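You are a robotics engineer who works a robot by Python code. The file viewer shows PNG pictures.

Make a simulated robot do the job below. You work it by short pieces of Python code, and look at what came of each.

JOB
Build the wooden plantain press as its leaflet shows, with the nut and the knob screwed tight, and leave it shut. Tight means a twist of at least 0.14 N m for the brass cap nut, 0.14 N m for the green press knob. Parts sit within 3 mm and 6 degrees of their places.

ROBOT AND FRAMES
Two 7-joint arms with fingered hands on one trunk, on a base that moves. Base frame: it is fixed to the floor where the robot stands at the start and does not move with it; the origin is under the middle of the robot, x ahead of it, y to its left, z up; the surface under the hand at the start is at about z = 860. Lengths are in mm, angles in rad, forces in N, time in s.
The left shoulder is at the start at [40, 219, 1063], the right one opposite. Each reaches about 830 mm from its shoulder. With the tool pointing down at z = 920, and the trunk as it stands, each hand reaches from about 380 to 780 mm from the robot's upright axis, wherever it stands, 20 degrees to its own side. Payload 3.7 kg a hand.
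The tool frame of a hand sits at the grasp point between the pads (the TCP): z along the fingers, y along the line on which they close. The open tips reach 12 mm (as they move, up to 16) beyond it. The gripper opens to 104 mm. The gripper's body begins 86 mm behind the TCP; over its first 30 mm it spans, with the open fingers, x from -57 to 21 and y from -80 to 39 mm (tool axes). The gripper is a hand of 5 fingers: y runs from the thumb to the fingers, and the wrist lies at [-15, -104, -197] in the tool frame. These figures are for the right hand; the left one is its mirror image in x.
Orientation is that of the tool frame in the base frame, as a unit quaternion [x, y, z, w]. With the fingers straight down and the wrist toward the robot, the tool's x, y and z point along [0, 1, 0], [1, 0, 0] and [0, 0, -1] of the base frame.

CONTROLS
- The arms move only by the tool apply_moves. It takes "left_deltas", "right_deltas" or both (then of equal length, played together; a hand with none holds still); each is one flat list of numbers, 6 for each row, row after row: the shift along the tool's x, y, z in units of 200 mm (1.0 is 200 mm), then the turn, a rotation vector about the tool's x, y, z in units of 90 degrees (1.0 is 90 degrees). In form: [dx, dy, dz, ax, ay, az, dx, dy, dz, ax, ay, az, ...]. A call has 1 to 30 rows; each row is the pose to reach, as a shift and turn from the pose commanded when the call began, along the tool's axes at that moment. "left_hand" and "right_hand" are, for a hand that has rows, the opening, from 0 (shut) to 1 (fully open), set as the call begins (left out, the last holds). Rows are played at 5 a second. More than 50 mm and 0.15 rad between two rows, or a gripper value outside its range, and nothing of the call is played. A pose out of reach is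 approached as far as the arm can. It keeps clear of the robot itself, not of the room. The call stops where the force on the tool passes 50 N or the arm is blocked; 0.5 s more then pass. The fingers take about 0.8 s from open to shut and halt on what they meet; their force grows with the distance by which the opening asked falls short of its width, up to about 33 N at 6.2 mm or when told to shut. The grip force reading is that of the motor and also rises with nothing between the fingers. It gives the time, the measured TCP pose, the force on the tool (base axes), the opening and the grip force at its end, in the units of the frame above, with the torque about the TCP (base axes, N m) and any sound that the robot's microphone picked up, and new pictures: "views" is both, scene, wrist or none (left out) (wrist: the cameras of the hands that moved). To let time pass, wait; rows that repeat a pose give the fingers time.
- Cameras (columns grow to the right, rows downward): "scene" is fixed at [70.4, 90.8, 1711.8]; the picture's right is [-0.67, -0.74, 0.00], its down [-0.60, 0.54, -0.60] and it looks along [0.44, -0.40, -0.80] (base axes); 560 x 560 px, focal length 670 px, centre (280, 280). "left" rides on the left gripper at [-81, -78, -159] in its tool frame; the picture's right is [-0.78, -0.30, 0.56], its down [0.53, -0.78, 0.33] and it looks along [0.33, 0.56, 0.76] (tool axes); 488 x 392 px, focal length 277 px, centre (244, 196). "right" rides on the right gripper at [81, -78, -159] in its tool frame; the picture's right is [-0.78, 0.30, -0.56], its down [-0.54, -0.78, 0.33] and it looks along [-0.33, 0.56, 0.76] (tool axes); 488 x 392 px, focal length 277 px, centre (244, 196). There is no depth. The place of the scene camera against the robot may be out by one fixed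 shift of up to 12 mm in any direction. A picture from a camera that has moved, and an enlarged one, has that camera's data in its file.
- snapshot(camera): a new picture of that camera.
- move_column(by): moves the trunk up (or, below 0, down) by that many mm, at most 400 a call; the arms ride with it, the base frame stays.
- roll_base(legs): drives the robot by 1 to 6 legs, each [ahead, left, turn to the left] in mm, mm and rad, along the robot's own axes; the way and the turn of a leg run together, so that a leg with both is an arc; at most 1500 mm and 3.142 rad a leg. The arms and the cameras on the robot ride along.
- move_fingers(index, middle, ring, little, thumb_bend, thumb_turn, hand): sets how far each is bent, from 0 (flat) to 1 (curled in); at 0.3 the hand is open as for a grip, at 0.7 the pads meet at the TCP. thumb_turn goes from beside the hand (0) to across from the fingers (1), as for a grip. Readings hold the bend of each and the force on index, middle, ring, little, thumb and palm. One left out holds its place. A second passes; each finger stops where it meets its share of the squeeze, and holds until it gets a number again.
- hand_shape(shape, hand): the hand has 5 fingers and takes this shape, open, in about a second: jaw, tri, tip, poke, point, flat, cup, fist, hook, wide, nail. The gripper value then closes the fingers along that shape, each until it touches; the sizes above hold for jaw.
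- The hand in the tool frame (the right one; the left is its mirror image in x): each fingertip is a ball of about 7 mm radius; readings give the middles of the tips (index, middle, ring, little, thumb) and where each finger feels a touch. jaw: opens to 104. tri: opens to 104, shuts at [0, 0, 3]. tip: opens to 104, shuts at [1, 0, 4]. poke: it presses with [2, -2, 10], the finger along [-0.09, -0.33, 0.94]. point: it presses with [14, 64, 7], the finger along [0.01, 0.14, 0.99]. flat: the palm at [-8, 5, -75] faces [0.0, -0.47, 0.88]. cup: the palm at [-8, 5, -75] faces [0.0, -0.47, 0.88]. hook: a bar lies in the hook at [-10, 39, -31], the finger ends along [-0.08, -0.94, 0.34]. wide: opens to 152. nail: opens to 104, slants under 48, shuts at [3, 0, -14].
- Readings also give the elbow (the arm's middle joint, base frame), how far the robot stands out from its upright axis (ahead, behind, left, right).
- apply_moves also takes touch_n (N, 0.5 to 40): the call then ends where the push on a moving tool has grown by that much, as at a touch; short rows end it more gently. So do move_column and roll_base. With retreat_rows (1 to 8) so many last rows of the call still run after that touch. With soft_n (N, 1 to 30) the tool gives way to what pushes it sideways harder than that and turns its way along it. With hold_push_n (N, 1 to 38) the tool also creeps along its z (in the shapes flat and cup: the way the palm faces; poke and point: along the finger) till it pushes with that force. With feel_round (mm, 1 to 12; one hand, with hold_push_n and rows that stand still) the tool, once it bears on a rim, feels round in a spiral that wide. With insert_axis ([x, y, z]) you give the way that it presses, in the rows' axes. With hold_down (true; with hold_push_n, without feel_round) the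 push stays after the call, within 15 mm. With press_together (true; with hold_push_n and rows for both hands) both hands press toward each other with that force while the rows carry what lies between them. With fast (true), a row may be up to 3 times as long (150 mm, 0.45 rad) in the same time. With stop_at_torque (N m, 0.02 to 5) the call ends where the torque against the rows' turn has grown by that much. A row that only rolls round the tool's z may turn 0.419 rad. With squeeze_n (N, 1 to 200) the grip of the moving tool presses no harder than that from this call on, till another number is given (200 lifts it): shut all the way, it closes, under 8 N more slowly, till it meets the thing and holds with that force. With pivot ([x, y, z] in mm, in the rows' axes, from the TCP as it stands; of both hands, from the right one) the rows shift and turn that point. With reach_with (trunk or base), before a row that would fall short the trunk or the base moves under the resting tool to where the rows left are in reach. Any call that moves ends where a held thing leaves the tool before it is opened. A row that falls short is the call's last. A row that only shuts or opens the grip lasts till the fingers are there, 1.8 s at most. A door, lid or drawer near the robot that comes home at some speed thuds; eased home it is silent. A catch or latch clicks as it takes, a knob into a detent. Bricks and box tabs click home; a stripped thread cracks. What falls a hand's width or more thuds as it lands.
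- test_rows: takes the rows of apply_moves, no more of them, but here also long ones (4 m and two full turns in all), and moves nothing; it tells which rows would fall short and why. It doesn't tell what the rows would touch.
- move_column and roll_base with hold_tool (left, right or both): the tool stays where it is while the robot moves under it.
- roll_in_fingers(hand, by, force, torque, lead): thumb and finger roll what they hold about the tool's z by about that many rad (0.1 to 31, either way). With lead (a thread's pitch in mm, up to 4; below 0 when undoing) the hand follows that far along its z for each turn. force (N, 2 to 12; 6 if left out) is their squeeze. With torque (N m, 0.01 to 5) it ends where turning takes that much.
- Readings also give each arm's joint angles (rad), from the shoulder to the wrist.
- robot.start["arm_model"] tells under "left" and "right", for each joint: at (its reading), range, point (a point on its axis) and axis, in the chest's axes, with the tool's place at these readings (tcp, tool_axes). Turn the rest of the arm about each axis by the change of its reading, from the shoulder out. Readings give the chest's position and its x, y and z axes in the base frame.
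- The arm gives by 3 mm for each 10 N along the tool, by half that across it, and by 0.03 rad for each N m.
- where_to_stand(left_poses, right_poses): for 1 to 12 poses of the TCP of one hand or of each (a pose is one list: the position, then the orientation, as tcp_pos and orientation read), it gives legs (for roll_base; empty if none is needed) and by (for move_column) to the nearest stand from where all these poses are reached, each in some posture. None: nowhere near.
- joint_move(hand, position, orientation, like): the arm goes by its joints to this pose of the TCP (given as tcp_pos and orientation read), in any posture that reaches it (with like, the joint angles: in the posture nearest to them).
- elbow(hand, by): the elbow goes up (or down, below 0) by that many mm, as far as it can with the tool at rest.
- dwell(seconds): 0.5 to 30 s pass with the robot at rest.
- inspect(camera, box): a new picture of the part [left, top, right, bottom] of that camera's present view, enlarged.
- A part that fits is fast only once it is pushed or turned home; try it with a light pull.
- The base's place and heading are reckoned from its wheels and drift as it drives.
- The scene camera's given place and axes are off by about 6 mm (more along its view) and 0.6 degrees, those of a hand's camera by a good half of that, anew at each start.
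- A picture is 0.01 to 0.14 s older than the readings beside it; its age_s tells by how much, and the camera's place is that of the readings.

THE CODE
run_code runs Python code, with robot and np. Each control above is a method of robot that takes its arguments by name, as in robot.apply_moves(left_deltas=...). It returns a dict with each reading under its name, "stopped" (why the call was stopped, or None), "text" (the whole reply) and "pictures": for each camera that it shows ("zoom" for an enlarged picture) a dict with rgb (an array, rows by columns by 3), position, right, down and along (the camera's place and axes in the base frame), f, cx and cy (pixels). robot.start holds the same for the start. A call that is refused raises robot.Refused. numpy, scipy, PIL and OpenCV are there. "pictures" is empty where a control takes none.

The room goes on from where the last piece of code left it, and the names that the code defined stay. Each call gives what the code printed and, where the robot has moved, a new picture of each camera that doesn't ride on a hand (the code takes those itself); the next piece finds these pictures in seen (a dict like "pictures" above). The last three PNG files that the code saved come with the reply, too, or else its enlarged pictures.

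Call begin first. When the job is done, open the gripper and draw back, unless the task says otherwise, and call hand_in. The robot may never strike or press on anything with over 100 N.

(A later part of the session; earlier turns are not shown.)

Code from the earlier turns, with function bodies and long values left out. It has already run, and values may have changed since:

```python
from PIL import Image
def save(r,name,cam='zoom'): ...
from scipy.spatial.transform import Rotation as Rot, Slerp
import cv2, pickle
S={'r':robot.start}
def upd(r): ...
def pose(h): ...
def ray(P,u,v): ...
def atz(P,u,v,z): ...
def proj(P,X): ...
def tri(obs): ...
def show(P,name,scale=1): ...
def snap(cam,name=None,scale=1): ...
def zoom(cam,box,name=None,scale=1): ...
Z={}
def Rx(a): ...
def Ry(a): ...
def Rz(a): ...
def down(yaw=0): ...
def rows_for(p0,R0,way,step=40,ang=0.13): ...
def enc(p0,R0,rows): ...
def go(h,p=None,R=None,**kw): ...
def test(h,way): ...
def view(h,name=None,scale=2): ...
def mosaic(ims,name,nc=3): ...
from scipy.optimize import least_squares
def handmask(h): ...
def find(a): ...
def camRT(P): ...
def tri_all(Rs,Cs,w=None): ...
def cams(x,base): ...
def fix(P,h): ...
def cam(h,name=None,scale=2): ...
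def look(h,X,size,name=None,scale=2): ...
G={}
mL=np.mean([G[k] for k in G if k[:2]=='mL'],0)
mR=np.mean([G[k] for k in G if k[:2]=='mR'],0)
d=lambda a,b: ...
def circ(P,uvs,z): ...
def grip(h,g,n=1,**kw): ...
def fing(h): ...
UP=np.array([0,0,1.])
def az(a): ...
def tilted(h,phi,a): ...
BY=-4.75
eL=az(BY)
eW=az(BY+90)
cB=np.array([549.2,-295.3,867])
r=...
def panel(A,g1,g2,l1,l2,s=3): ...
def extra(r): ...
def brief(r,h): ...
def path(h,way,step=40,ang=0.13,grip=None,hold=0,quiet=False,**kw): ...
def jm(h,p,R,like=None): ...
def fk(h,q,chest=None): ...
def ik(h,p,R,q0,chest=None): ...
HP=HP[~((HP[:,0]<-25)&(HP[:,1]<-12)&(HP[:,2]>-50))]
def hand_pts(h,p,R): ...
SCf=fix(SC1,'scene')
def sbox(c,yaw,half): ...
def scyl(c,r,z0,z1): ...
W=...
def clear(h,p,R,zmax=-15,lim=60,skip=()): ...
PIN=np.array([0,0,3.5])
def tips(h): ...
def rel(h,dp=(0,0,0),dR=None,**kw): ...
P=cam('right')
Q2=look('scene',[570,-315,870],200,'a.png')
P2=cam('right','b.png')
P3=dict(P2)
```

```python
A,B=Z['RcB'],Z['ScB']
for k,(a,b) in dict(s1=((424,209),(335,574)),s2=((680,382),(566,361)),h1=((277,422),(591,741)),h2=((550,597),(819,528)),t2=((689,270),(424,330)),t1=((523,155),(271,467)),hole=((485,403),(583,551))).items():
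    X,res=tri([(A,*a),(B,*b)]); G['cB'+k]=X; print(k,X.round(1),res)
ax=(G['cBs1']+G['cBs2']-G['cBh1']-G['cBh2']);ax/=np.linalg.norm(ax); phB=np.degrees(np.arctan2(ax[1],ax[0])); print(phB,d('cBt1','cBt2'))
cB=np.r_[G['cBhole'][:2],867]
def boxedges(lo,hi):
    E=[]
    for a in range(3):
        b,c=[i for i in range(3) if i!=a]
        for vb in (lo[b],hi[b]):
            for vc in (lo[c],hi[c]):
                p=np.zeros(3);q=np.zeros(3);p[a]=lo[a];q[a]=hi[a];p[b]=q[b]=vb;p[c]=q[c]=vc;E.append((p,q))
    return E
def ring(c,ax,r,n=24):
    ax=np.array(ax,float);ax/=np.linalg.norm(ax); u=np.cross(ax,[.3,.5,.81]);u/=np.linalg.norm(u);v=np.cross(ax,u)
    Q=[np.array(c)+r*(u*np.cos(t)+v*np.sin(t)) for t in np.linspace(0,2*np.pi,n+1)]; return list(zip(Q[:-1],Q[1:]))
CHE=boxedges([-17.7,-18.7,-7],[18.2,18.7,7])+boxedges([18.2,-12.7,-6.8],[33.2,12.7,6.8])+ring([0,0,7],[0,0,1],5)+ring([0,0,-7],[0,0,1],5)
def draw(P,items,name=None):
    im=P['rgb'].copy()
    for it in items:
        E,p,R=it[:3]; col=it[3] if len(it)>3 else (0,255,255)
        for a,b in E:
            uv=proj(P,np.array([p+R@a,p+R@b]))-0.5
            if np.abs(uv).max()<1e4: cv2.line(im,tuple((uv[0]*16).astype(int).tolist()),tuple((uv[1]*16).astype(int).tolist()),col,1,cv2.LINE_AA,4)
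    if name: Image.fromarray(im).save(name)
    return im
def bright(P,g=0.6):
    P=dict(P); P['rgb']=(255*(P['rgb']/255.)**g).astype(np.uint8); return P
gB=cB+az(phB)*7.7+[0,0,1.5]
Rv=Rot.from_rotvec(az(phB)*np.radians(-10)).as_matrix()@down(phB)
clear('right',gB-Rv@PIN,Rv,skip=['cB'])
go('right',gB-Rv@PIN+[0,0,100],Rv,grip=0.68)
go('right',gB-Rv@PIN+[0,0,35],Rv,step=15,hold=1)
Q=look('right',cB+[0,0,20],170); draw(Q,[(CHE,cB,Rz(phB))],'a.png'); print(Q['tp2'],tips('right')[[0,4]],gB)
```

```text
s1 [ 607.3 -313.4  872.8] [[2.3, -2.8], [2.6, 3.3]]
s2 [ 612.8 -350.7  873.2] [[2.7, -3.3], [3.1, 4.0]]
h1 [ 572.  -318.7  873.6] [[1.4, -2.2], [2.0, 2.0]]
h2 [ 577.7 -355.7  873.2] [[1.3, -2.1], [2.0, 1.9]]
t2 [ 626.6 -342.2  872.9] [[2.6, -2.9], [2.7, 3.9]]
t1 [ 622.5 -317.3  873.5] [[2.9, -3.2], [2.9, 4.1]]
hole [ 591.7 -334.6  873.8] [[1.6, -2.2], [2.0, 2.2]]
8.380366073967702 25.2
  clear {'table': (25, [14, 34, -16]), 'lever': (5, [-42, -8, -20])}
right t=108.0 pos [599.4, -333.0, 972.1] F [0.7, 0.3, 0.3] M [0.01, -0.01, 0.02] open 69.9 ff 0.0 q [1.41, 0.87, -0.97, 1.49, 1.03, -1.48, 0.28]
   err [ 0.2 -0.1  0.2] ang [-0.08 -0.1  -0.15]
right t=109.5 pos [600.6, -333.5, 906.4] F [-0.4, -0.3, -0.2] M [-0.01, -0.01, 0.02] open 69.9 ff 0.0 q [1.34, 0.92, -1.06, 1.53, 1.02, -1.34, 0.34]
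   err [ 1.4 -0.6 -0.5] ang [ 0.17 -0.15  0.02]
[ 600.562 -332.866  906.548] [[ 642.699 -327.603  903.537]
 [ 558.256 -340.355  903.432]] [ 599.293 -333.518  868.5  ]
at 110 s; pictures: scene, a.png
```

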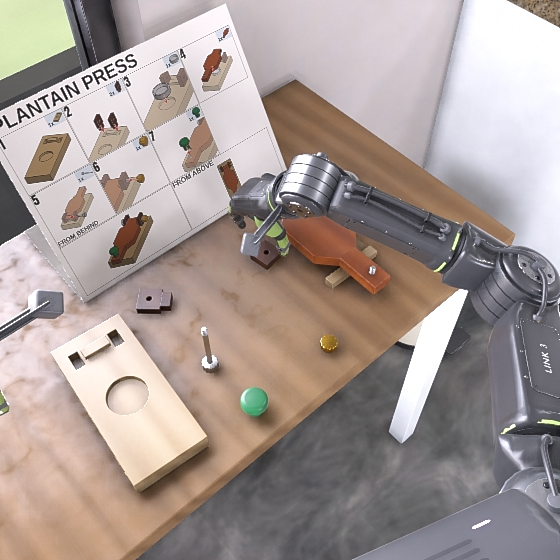

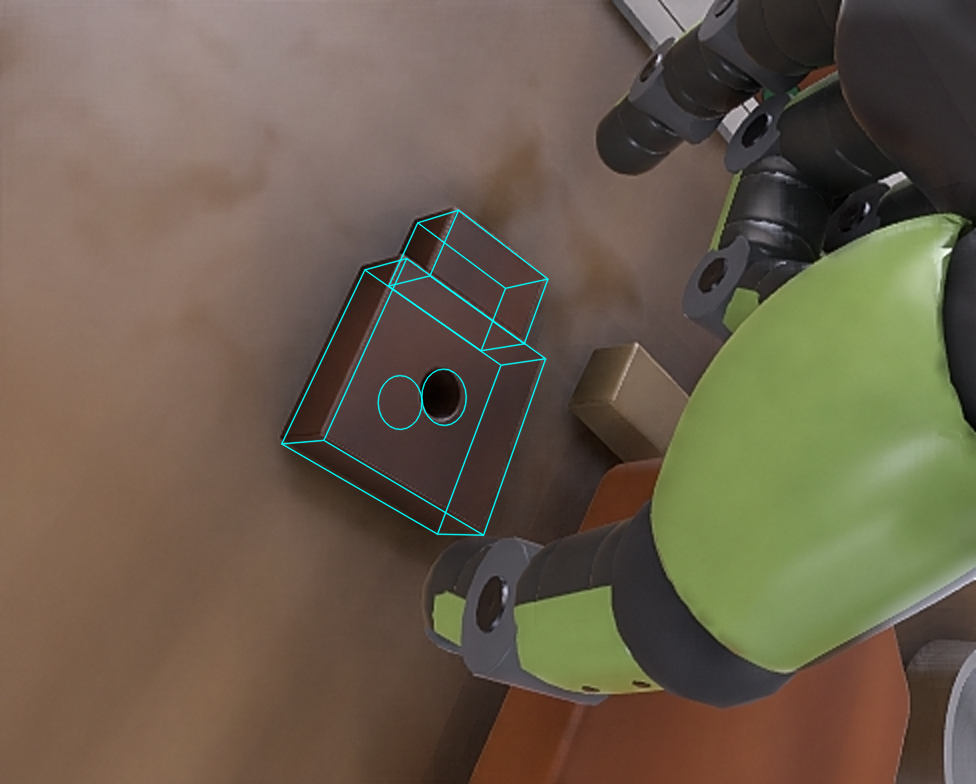

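```python
def pinchpt(h,P=None):
    P=cam(h) if P is None else P
    t=np.array(S['r'][h+'_fingertips']); return P['tp2']+P['tR2']@((t[0]+t[4])/2)
rel('right',gB-pinchpt('right',Q),step=8,touch_n=3)
print(pinchpt('right'),gB)
grip('right',0.0,3,squeeze_n=10)
rel('right',[0,0,25],step=8); fing('right')
Q=look('right',pinchpt('right'),120); p,R=pose('right'); draw(Q,[(CHE,cB+[0,0,25],Rz(phB))],'a.png')
```

```text
right t=111.4 pos [599.9, -333.1, 871.2] F [-0.6, 0.0, 0.4] M [0.03, -0.03, 0.01] open 69.9 ff 0.2 q [1.26, 0.93, -1.07, 1.55, 0.98, -1.27, 0.36]
   err [ 0.4  0.6 -0.1] ang [0. 0. 0.]
[ 599.796 -334.146  868.391] [ 599.293 -333.518  868.5  ]
  right tip open 47.3 ff 9.6 bend [0.52, 0.94, 0.96, 0.97, 0.51, 1.0] forces [5.6, 0.0, 0.0, 0.0, 4.8, 0.1] 
    tips [[0.5, 30.1, 3.7], [-8.4, -4.7, -47.9], [-25.3, -6.8, -57.0], [-35.8, -8.6, -62.4], [-0.5, -31.6, 3.1]] stopped None
right t=114.1 pos [598.9, -335.0, 896.5] F [-0.7, 0.8, -0.2] M [-0.01, 0.01, -0.01] open 44.2 ff 10.2 q [1.31, 0.92, -1.05, 1.55, 1.01, -1.32, 0.35]
   err [-0.9 -2.  -0.2] ang [-0.09  0.06 -0.17]
  right tip open 44.2 ff 10.2 bend [0.52, 1.0, 1.0, 1.0, 0.53, 1.0] forces [10.0, 0.0, 0.0, 0.1, 9.9, 0.0] 
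    tips [[0.2, 28.3, 4.2], [-8.8, -3.5, -58.1], [-24.5, -6.3, -65.0], [-36.5, -6.5, -69.4], [-0.3, -31.5, 3.5]] stopped None
at 114 s; pictures: scene, a.png
```

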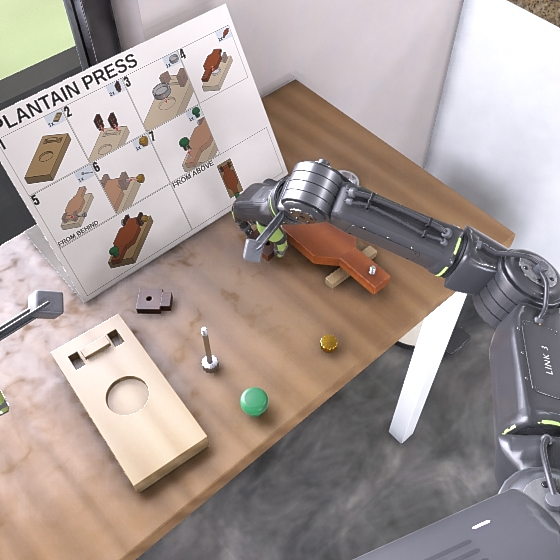

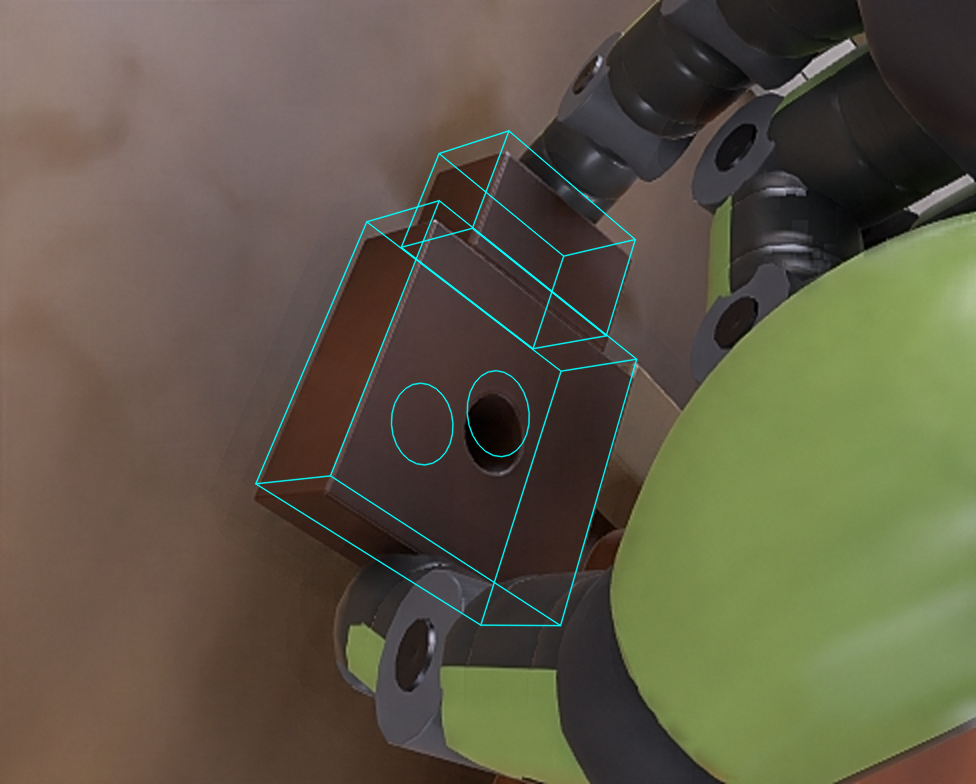

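```python
p,R=pose('right')
Rn=Rz(-23)@R; pn=np.array([565,-280,p[2]])
go('right',pn,Rn,step=20)
rel('right',[0,0,-19],step=8)
rel('right',[0,0,-8],step=2,touch_n=2.5)
grip('right',0.66,4)
rel('right',[0,0,60],step=15)
Q=look('right',[560,-278,870],130,'a.png'); Z['RcB']=Q
```

```text
right t=115.4 pos [564.7, -279.1, 899.4] F [-0.3, 0.2, 0.3] M [0.01, -0.03, 0.0] open 44.2 ff 9.9 q [1.32, 0.8, -1.09, 1.72, 0.78, -1.68, 0.92]
   err [-0.3  0.9  2.9] ang [ 0.12 -0.06  0.01]
right t=116.5 pos [564.3, -278.0, 878.2] F [-0.3, 0.0, -0.7] M [-0.02, 0.0, -0.02] open 44.5 ff 9.3 q [1.3, 0.8, -1.13, 1.73, 0.77, -1.64, 0.95]
   err [-0.4  1.1 -2.2] ang [ 0.02  0.16 -0.01]
right t=118.1 pos [565.8, -278.6, 873.6] F [-0.2, 0.3, 0.7] M [-0.02, -0.04, -0.04] open 44.9 ff 10.2 q [1.29, 0.8, -1.13, 1.72, 0.76, -1.63, 0.95]
   !! stopped in row 4 (right hand): the force on the tool changed by as much as was asked; the commanded pose now lies on the row's line, as far along as the tool got
   err [ 1.5 -0.6  3.4] ang [-0.02 -0.16  0.01]
  right tip open 67.9 ff 0.1 bend [0.43, 0.93, 0.95, 0.96, 0.44, 1.0] forces [0.0, 0.1, 0.0, 0.0, 0.1, 0.1] 
    tips [[-0.1, 42.3, 3.8], [-9.0, -4.2, -47.1], [-24.9, -6.7, -56.4], [-36.7, -7.9, -62.4], [0.7, -42.7, 2.7]] stopped None
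right t=121.5 pos [565.4, -278.7, 932.2] F [-0.2, 0.4, -0.3] M [0.03, -0.04, 0.04] open 67.9 ff 0.0 q [1.39, 0.78, -1.08, 1.7, 0.83, -1.74, 0.89]
   err [-0.1  0.7 -0.6] ang [-0.   -0.01 -0.16]
at 122 s; pictures: scene, a.png
```

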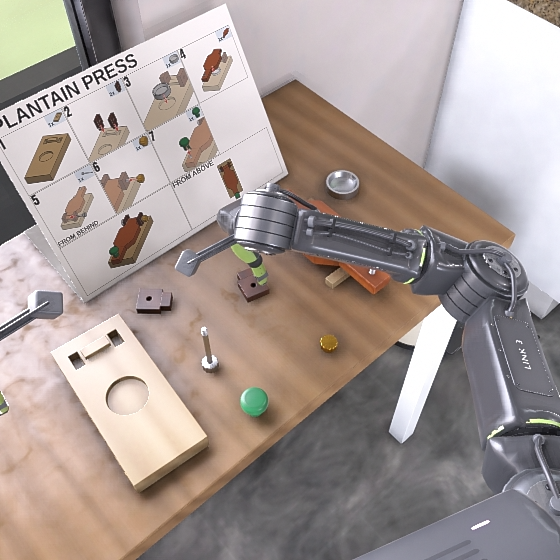

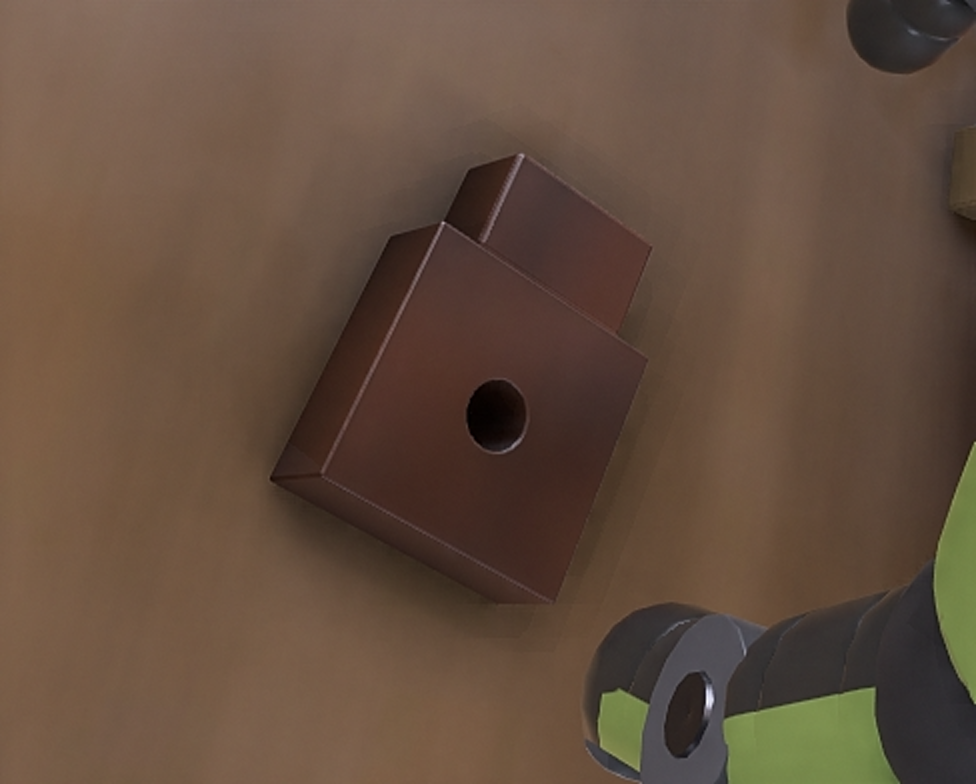

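```python
def fitpose(obs,p0,R0,free=(1,1,1,1,1,1),prior=None):
    "obs: list of (P, model point, uv)"
    idx=np.nonzero(free)[0]
    def mk(x):
        f=np.zeros(6);f[idx]=x; return p0+f[:3],Rot.from_rotvec(f[3:]/100).as_matrix()@R0
    def fun(x):
        p,R=mk(x); o=[]
        for P,m,uv in obs:
            X=p+R@np.array(m,float); o+=list((proj(P,X)-uv)*((X-P['position'])@P['along'])/P['f'])
        if prior is not None: o+=list(x*np.array(prior)[idx])
        return np.array(o)
    s=least_squares(fun,np.zeros(len(idx))); p,R=mk(s.x); print('  fit rms mm %.2f'%np.sqrt((s.fun**2).mean()),'p',p.round(2),'d',(p-p0).round(2),'drot',np.degrees(Rot.from_matrix(R@R0.T).as_rotvec()).round(2)); return p,R
Q=Z['RcB']
cB,RB=fitpose([(Q,(18.2,18.7,7),(444,222)),(Q,(18.2,-18.7,7),(648,359)),(Q,(-17.7,18.7,7),(322,475)),(Q,(-17.7,-18.7,7),(555,602)),(Q,(33.2,12.7,6.8),(521,153)),(Q,(33.2,-12.7,6.8),(653,247)),(Q,(0,0,7),(497,416)),(Q,(-17.7,18.7,-7),(270,479))],np.array([557,-277,867.]),Rz(-15),free=(1,1,0,0,0,1))
phB=np.degrees(np.arctan2(RB[1,0],RB[0,0])); RpB=tilted('right',phB,45)
gB=cB+az(phB)*2+[0,0,1.2]
clear('right',gB-RpB@PIN,RpB,skip=['cB'])
way=[(cB+[0,0,130],down(20)),(gB-RpB@PIN+[0,0,130],RpB)]
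test('right',way+[(gB-RpB@PIN,RpB)])
path('right',way,grip=0.56)
go('right',gB-RpB@PIN+[0,0,35],RpB,step=20,hold=1)
Q=look('right',cB+[0,0,20],170); draw(bright(Q),[(CHE,cB,RB)],'a.png'); print(pinchpt('right',Q),gB)
```

```text
fit rms mm 0.23 p [ 556.62 -277.5   867.  ] d [-0.38 -0.5   0.  ] drot [0.   0.   0.74]
  clear {'table': (12, [14, 34, -16]), 'nut': (49, [92, -82, -156]), 'lever': (52, [2, -50, -30])}
every row is in reach
right fingertips at the last pose, as now bent (base frame): [[568.0, -238.0, 867.0], [528.0, -275.0, 910.0], [532.0, -279.0, 928.0], [535.0, -282.0, 940.0], [547.0, -319.0, 868.0]]
right t=124.9 pos [556.4, -278.7, 1000.6] F [0.3, 0.1, 0.5] M [-0.02, 0.01, -0.01] open 57.4 ff 0.0 q [1.25, 1.11, -0.82, 1.86, 1.44, -1.09, -0.91]
   err [ 0.2 -1.3 -0.1] ang [-0.53  0.05  0.24]
right t=127.1 pos [555.4, -274.6, 903.0] F [-0.2, 0.3, -0.2] M [-0.03, -0.01, 0.0] open 57.4 ff 0.0 q [1.0, 1.16, -0.88, 1.92, 1.32, -0.83, -0.91]
   err [-0.8  2.8 -2.7] ang [ 0.   -0.17  0.09]
[ 558.301 -276.686  901.229] [ 558.555 -277.996  868.2  ]
at 127 s; pictures: scene, a.png
```

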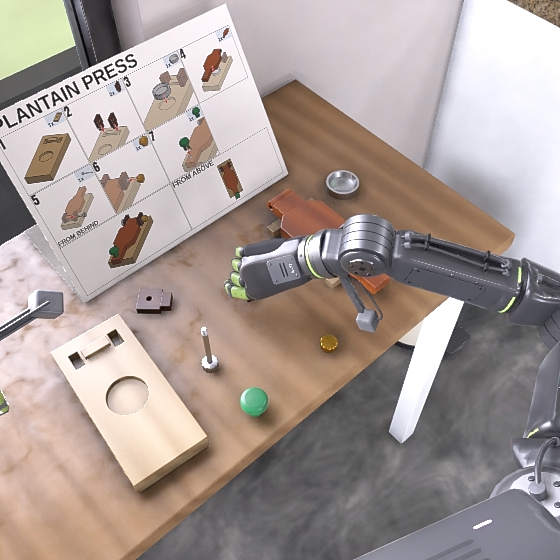

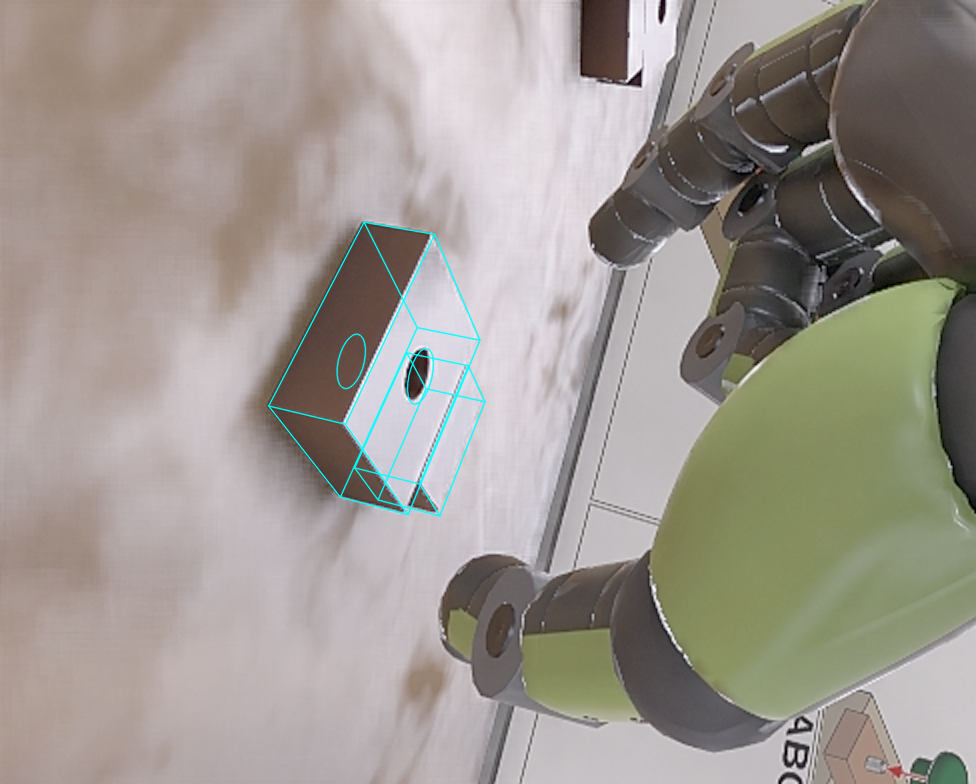

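```python
gB=cB+az(phB)*-1+[0,0,1.0]
rel('right',gB-pinchpt('right',Q),step=8,touch_n=3)
pp=pinchpt('right'); print(pp,gB)
if np.linalg.norm(pp-gB)>1.2:
    rel('right',gB-pp,step=3,touch_n=3); print(pinchpt('right'))
grip('right',0.0,5,squeeze_n=14)
Q=look('right',cB,120); draw(bright(Q),[(CHE,cB,RB)],'a.png')
p,R=Q['tp2'],Q['tR2']; inh=(R.T@(cB-p),R.T@RB)
rel('right',[0,0,40],step=10); fing('right')
Q=look('right',pinchpt('right'),120); p,R=Q['tp2'],Q['tR2']; draw(bright(Q),[(CHE,p+R@inh[0],R@inh[1])],'b.png')
```

```text
right t=128.8 pos [552.9, -275.8, 871.6] F [0.0, 0.3, 0.6] M [-0.03, -0.01, 0.02] open 57.4 ff 0.1 q [0.93, 1.17, -0.9, 1.92, 1.27, -0.74, -0.92]
   err [ 0.2 -0.6  1.8] ang [-0.04  0.01  0.11]
[ 555.774 -277.77   868.746] [ 555.647 -277.257  868.   ]
  right tip open 30.6 ff 14.4 bend [0.58, 0.99, 1.0, 1.0, 0.57, 1.0] forces [13.1, 0.0, 0.0, 0.0, 12.8, 0.0] 
    tips [[-0.5, 22.1, 4.2], [-7.6, -4.3, -56.1], [-24.1, -6.5, -63.8], [-36.0, -6.1, -69.5], [0.8, -25.0, 3.1]] stopped None
right t=132.5 pos [552.0, -276.6, 913.4] F [0.5, -0.8, -1.0] M [-0.02, -0.01, 0.01] open 30.5 ff 13.6 q [1.01, 1.17, -0.86, 1.92, 1.34, -0.85, -0.91]
   err [-0.9 -0.7  1.3] ang [ 0.3   0.37 -0.01]
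  right tip open 30.5 ff 13.6 bend [0.58, 1.0, 1.0, 1.0, 0.57, 1.0] forces [12.9, 0.0, 0.0, 0.1, 12.9, 0.0] 
    tips [[-0.5, 22.1, 4.2], [-7.9, -2.9, -59.4], [-24.7, -4.8, -65.8], [-35.8, -5.0, -70.7], [0.8, -25.0, 3.1]] stopped None
at 132 s; pictures: scene, a.png, b.png
```

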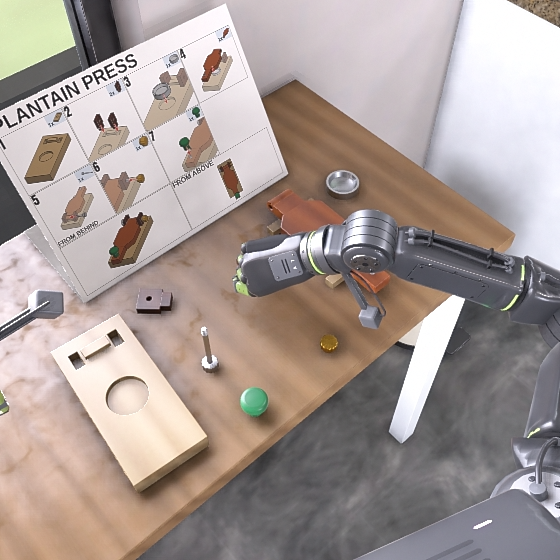

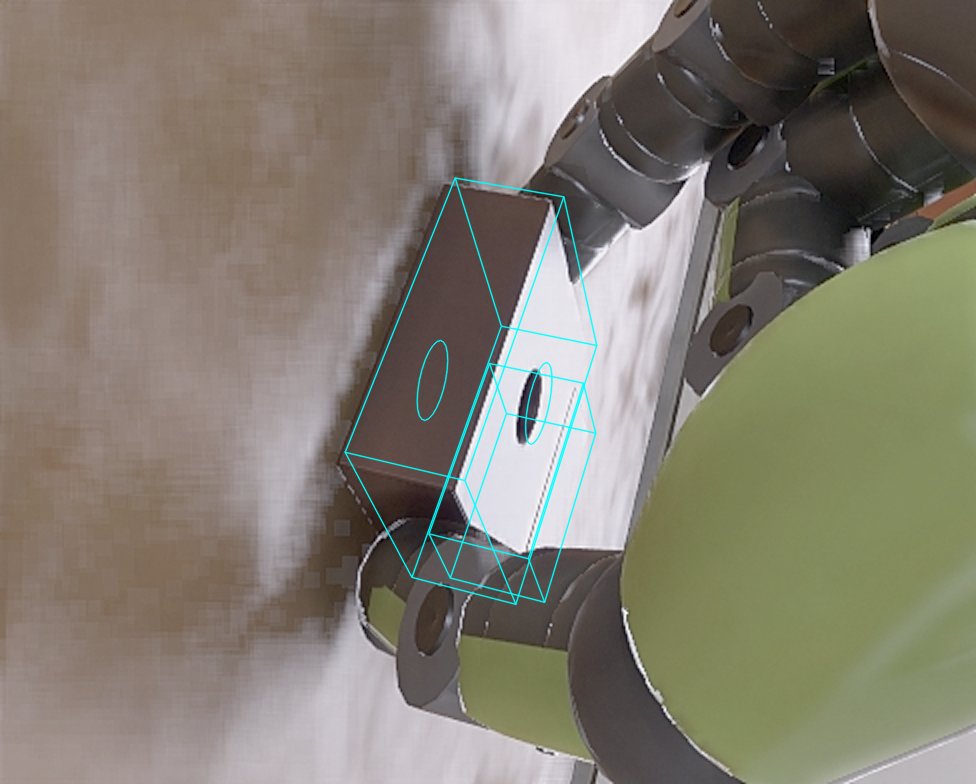

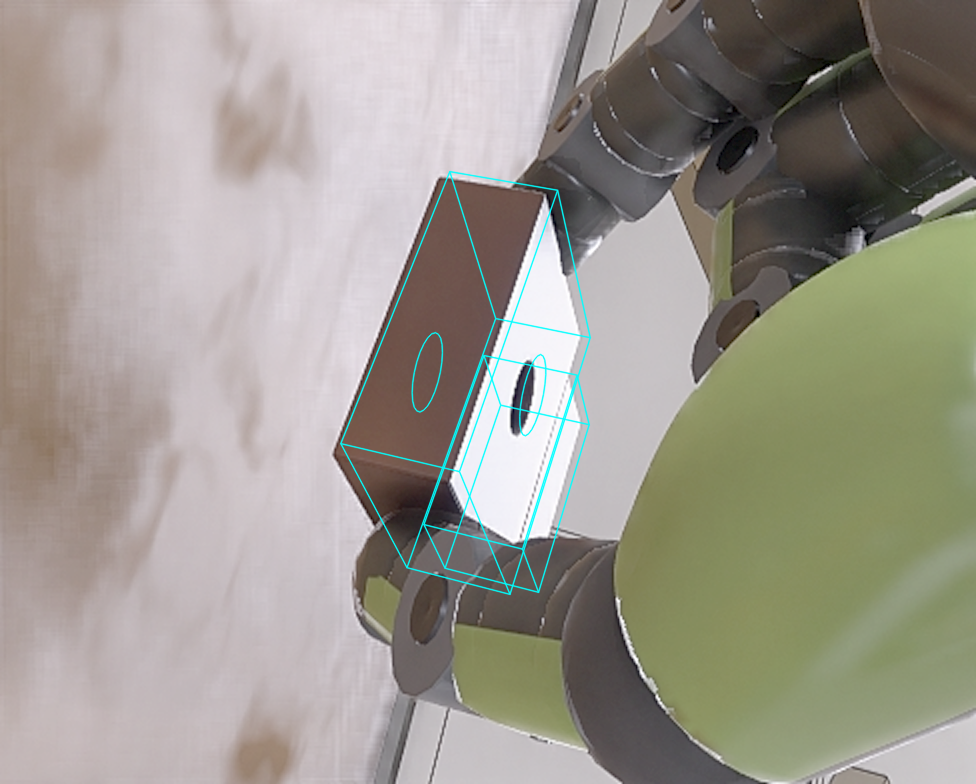

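```python
def pathclear(h,way,skip=(),zmax=-15):
    p0,R0=pose(h); best={}
    m=HP[:,2]<zmax; idx=np.nonzero(m)[0][::4]
    for p,R in rows_for(p0,R0,way,15,0.1):
        X=hand_pts(h,p,R)[idx]
        for k,f in W.items():
            if k in skip: continue
            best[k]=min(best.get(k,1e9),f(X).min())
    print('  pathclear',{k:round(v) for k,v in best.items() if v<60}); return min(best.values())
W.pop('cB')
Rc=np.array([-UP,eL,-eW]).T
def tool_for(pc,Rc,inh): R=Rc@inh[1].T; return pc-R@inh[0],R
pt,Rt=tool_for(np.r_[mR[:2],908.2+45],Rc,inh)
way=[(pose('right')[0]+[0,0,110],pose('right')[1]),([580,-220,1050],down(40)),(pt+[0,0,90],Rt),(pt,Rt)]
test('right',way)
if pathclear('right',way)>25:
    path('right',way[:3],step=30,ang=0.11); go('right',pt,Rt,step=20,hold=1); fing('right')
go('left',[600,130,1000],down(-15))
Qs=[look(c,np.r_[mR[:2],925],130) for c in ('right','left','scene')]
p,R=Qs[0]['tp2'],Qs[0]['tR2']; pc,Rcc=p+R@inh[0],R@inh[1]
MOR=boxedges([-14,-7.9,0],[14,7.9,0])
for Q,n in zip(Qs,'abc'): draw(bright(Q,.75),[(CHE,pc,Rcc),(MOR,mR,Rz(BY)),(MOR,mL,Rz(BY))],n+'.png')
```

```text
every row is in reach
right fingertips at the last pose, as now bent (base frame): [[630.0, -65.0, 953.0], [601.0, -113.0, 992.0], [599.0, -130.0, 985.0], [597.0, -141.0, 980.0], [584.0, -62.0, 954.0]]
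  pathclear {'base': 55, 'leaflet': 59}
right t=138.2 pos [609.5, -66.1, 1045.0] F [0.3, -0.7, -0.3] M [-0.02, -0.03, -0.04] open 30.7 ff 14.3 q [1.39, 0.57, -0.87, 1.54, 1.2, -1.19, 1.18]
   err [ 2.1 -0.  -1.9] ang [ 0.19 -0.33 -0.  ]
right t=139.8 pos [605.9, -66.6, 956.5] F [-0.7, 0.1, -0.1] M [0.04, 0.01, -0.02] open 30.8 ff 14.3 q [1.19, 0.63, -0.91, 1.63, 1.11, -1.04, 1.19]
   err [-1.5 -0.5 -0.4] ang [-0.2   0.09  0.07]
  right tip open 30.8 ff 14.3 bend [0.58, 1.0, 1.0, 1.0, 0.56, 1.0] forces [13.0, 0.0, 0.1, 0.0, 13.0, 0.0] 
    tips [[1.0, 22.3, 3.6], [-7.9, -2.9, -59.4], [-24.7, -4.8, -65.8], [-35.8, -5.0, -70.7], [2.3, -24.8, 3.5]] stopped None
left t=141.2 pos [599.3, 128.4, 1000.6] F [-0.5, 0.2, -0.4] M [0.0, 0.01, 0.0] open 57.2 ff 0.1 q [1.7, 0.57, -1.31, 1.45, 1.26, -1.39, 0.61]
   err [-0.7 -1.6  0.6] ang [ 0.07 -0.09  0.21]
at 141 s; pictures: scene, a.png, b.png, c.png
```

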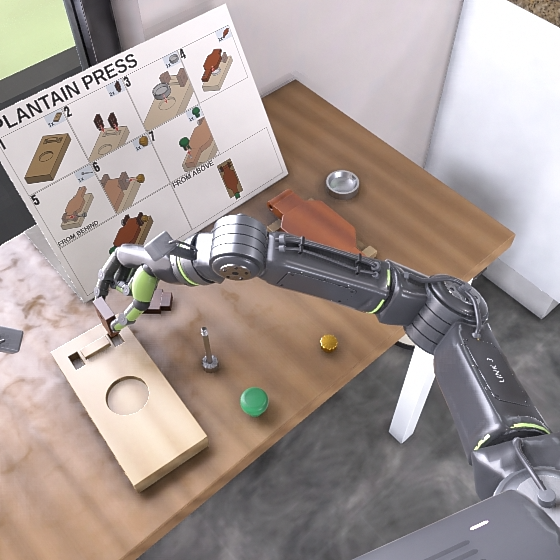

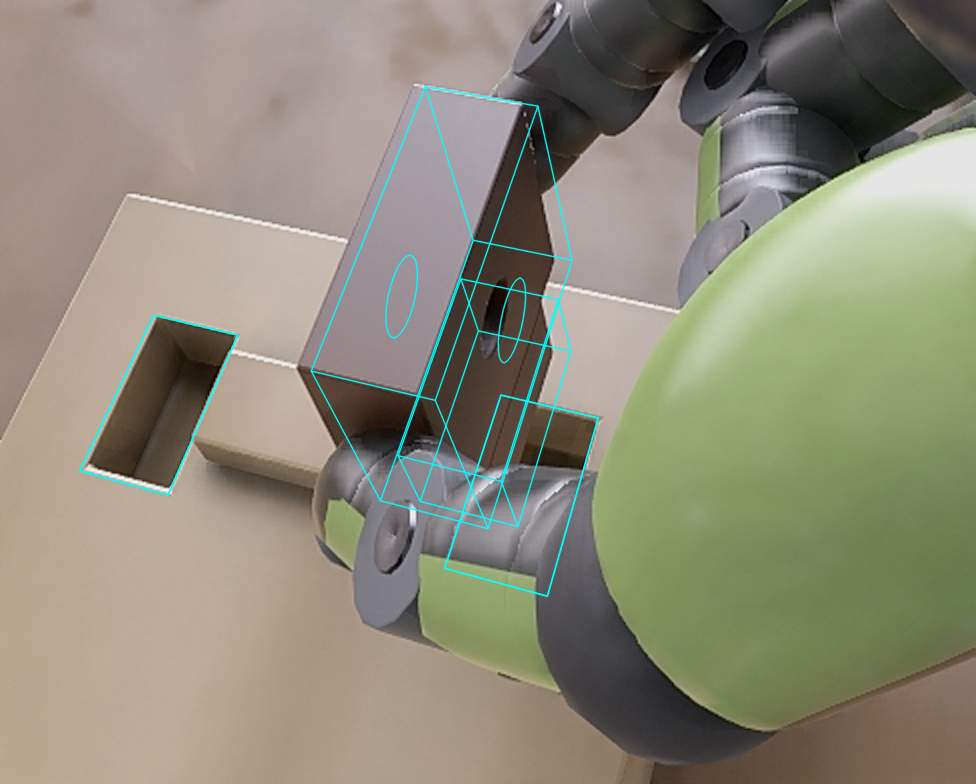

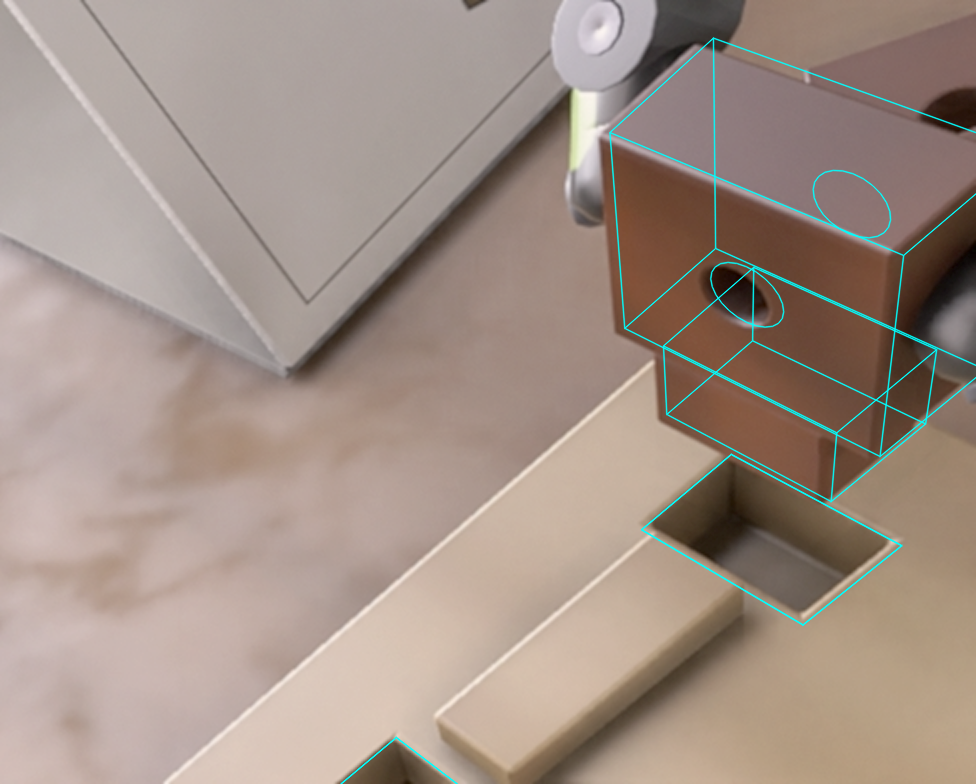

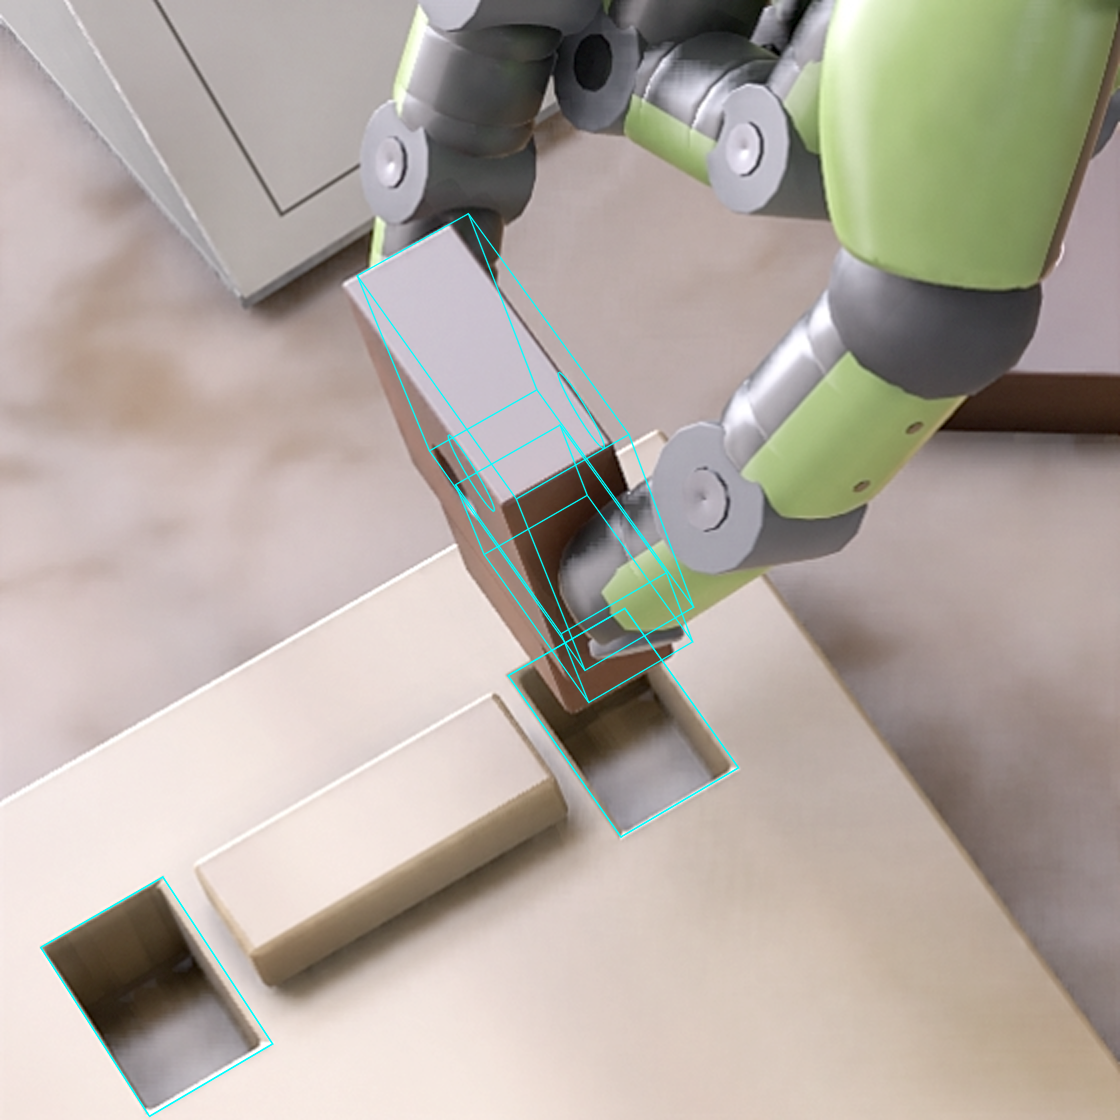

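```python
R_,L_,S_=Qs
ob=[(R_,(-17.7,18.7,-7),(414,85)),(R_,(-17.7,18.7,7),(524,103)),(R_,(-17.7,-18.7,-7),(300,369)),(R_,(-17.7,-18.7,7),(415,392)),(R_,(18.2,18.7,7),(554,258)),(R_,(0,0,7),(497,318)),
(L_,(-17.7,18.7,-7),(601,137)),(L_,(-17.7,18.7,7),(697,45)),(L_,(-17.7,-18.7,-7),(891,253)),(L_,(18.2,18.7,-7),(616,331)),(L_,(33.2,12.7,-6.8),(660,420)),(L_,(0,0,-7),(737,296)),
(S_,(-17.7,18.7,-7),(343,285)),(S_,(-17.7,18.7,7),(450,224)),(S_,(-17.7,-18.7,-7),(505,504)),(S_,(-17.7,-18.7,7),(614,443)),(S_,(33.2,-12.7,-6.8),(572,713)),(S_,(33.2,-12.7,6.8),(676,654))]
pc,Rcc=fitpose(ob,pc,Rcc)
p,R=R_['tp2'],R_['tR2']; inh=(R.T@(pc-p),R.T@Rcc)
print(np.degrees(Rot.from_matrix(Rcc@Rc.T).as_rotvec()))
def est(h):
    P=cam(h); return P['tp2'],P['tR2']
def moveto(h,pt,Rt,**kw):
    "relative move from the averaged pose estimate"
    pe,Re=est(h); p,R=pose(h); return go(h,p+(pt-pe),Rt@Re.T@R,**kw)
pt,Rt=tool_for(np.r_[mR[:2],908.2+15+3],Rc,inh)
moveto('right',pt,Rt,step=6,touch_n=3)
Qs=[look(c,np.r_[mR[:2],905],100) for c in ('right','left','scene')]
p,R=Qs[0]['tp2'],Qs[0]['tR2']; pc,Rcc=p+R@inh[0],R@inh[1]; print(pc+Rcc@[33.2,0,0],mR)
for Q,n in zip(Qs[1:],'abc'): draw(bright(Q,.75),[(CHE,pc,Rcc),(MOR,mR,Rz(BY),(255,0,0))],n+'.png')
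```

```text
fit rms mm 0.40 p [605.42 -60.36 953.58] d [-0.28  1.78  1.  ] drot [0.53 0.41 0.07]
[0.321 0.505 0.138]
right t=142.8 pos [608.3, -68.1, 929.0] F [0.6, -0.7, 0.9] M [-0.02, 0.02, 0.04] open 30.8 ff 14.0 q [1.14, 0.63, -0.92, 1.64, 1.06, -1.0, 1.2]
   err [-0.1 -0.9 -0.4] ang [ 0.05  0.14 -0.45]
[608.091 -62.087 893.11 ] [607.792 -61.448 890.044]
at 143 s; pictures: scene, a.png, b.png
```

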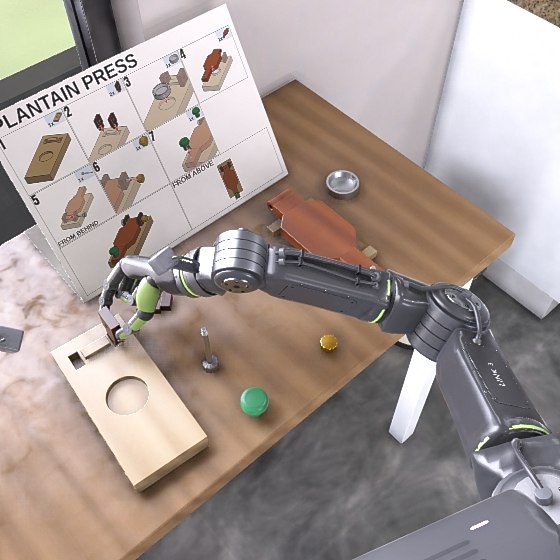

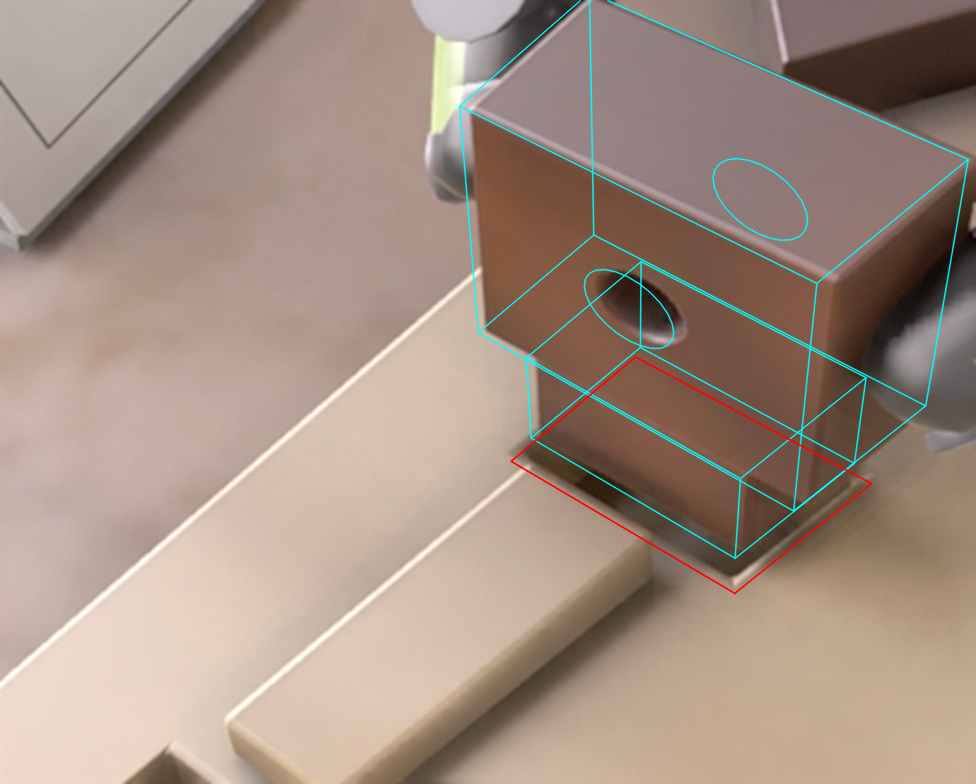

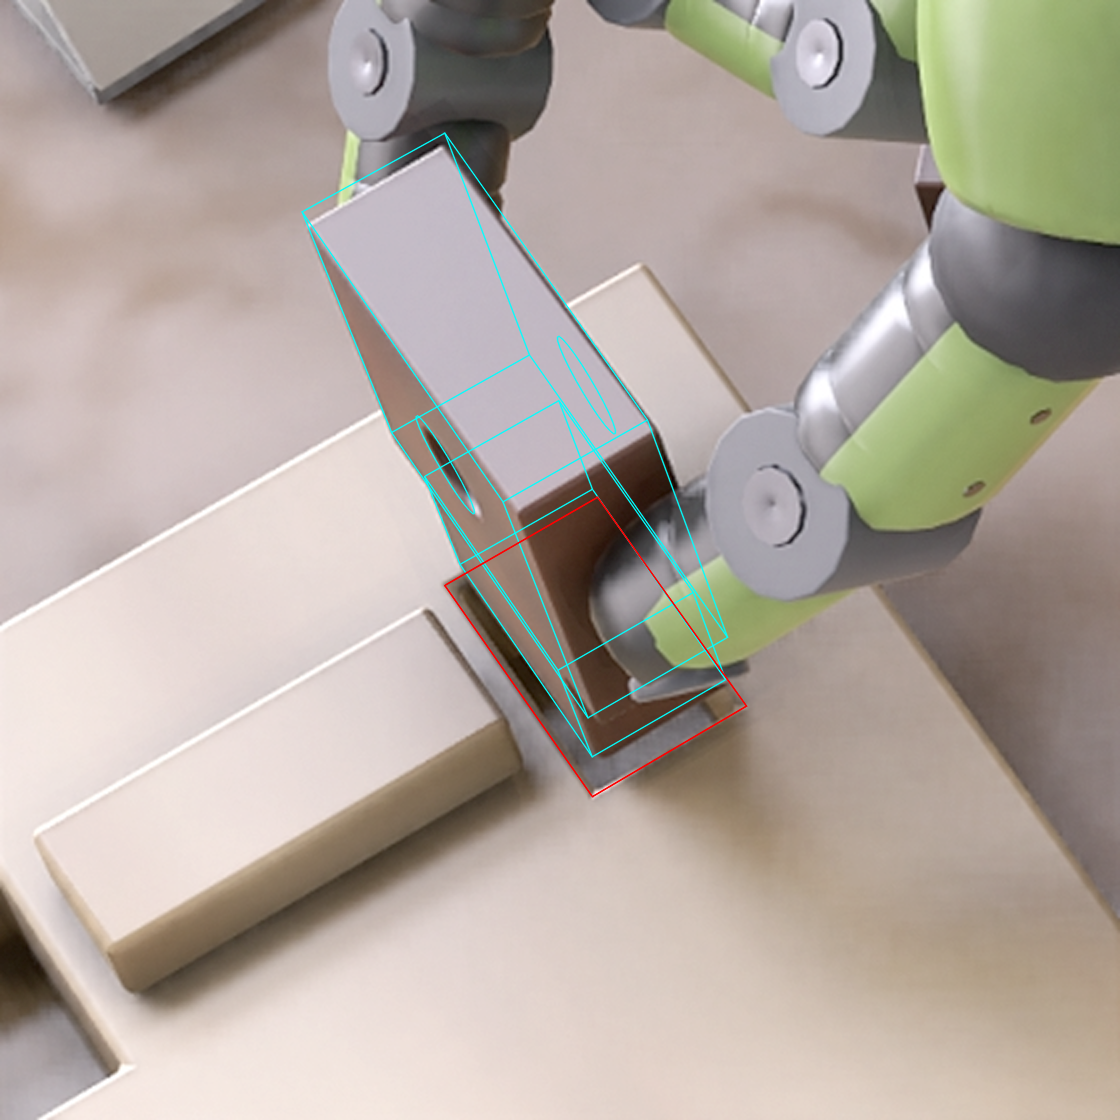

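```python
p,R=pose('right')
path('right',[(p+[0.4,0.8,-1],R),(p+[0.4,0.8,-10],R)],step=1.5,touch_n=4)
def showcheek(h,m,names='ab',cams=('left','scene')):
    pe,Re=est(h); pc,Rcc=pe+Re@inh[0],Re@inh[1]; print('tenon end',pc+Rcc@[33.2,0,0],'mortise',m)
    Qs=[look(c,np.r_[m[:2],905],100) for c in cams]
    for Q,n in zip(Qs,names): draw(bright(Q,.75),[(CHE[:12],np.r_[m[:2],908.2],Rc),(MOR,m,Rz(BY),(255,0,0))],n+'.png')
    return Qs
Qs=showcheek('right',mR); fing('right')
```

```text
right t=144.8 pos [609.0, -66.7, 925.2] F [1.1, 0.9, 1.8] M [-0.02, -0.02, 0.0] open 32.5 ff 14.3 q [1.13, 0.63, -0.92, 1.63, 1.05, -0.99, 1.19]
   !! stopped in row 7 (right hand): the force on the tool changed by as much as was asked; the commanded pose now lies on the row's line, as far along as the tool got
   err [0.3 0.6 6.2] ang [0. 0. 0.]
tenon end [608.434 -60.07  889.401] mortise [607.792 -61.448 890.044]
  right tip open 32.5 ff 14.3 bend [0.58, 1.0, 1.0, 1.0, 0.56, 1.0] forces [14.9, 0.0, 0.1, 0.0, 13.8, 0.0] 
    tips [[-0.1, 21.8, 3.9], [-7.9, -2.9, -59.4], [-24.7, -4.8, -65.8], [-35.8, -5.0, -70.7], [0.7, -24.9, 2.3]] stopped stopped in row 7 (right hand): the force on the tool changed by as much as was asked; the commanded pose now lies on the row's line, as far along as the tool got
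at 145 s; pictures: scene, a.png, b.png
```

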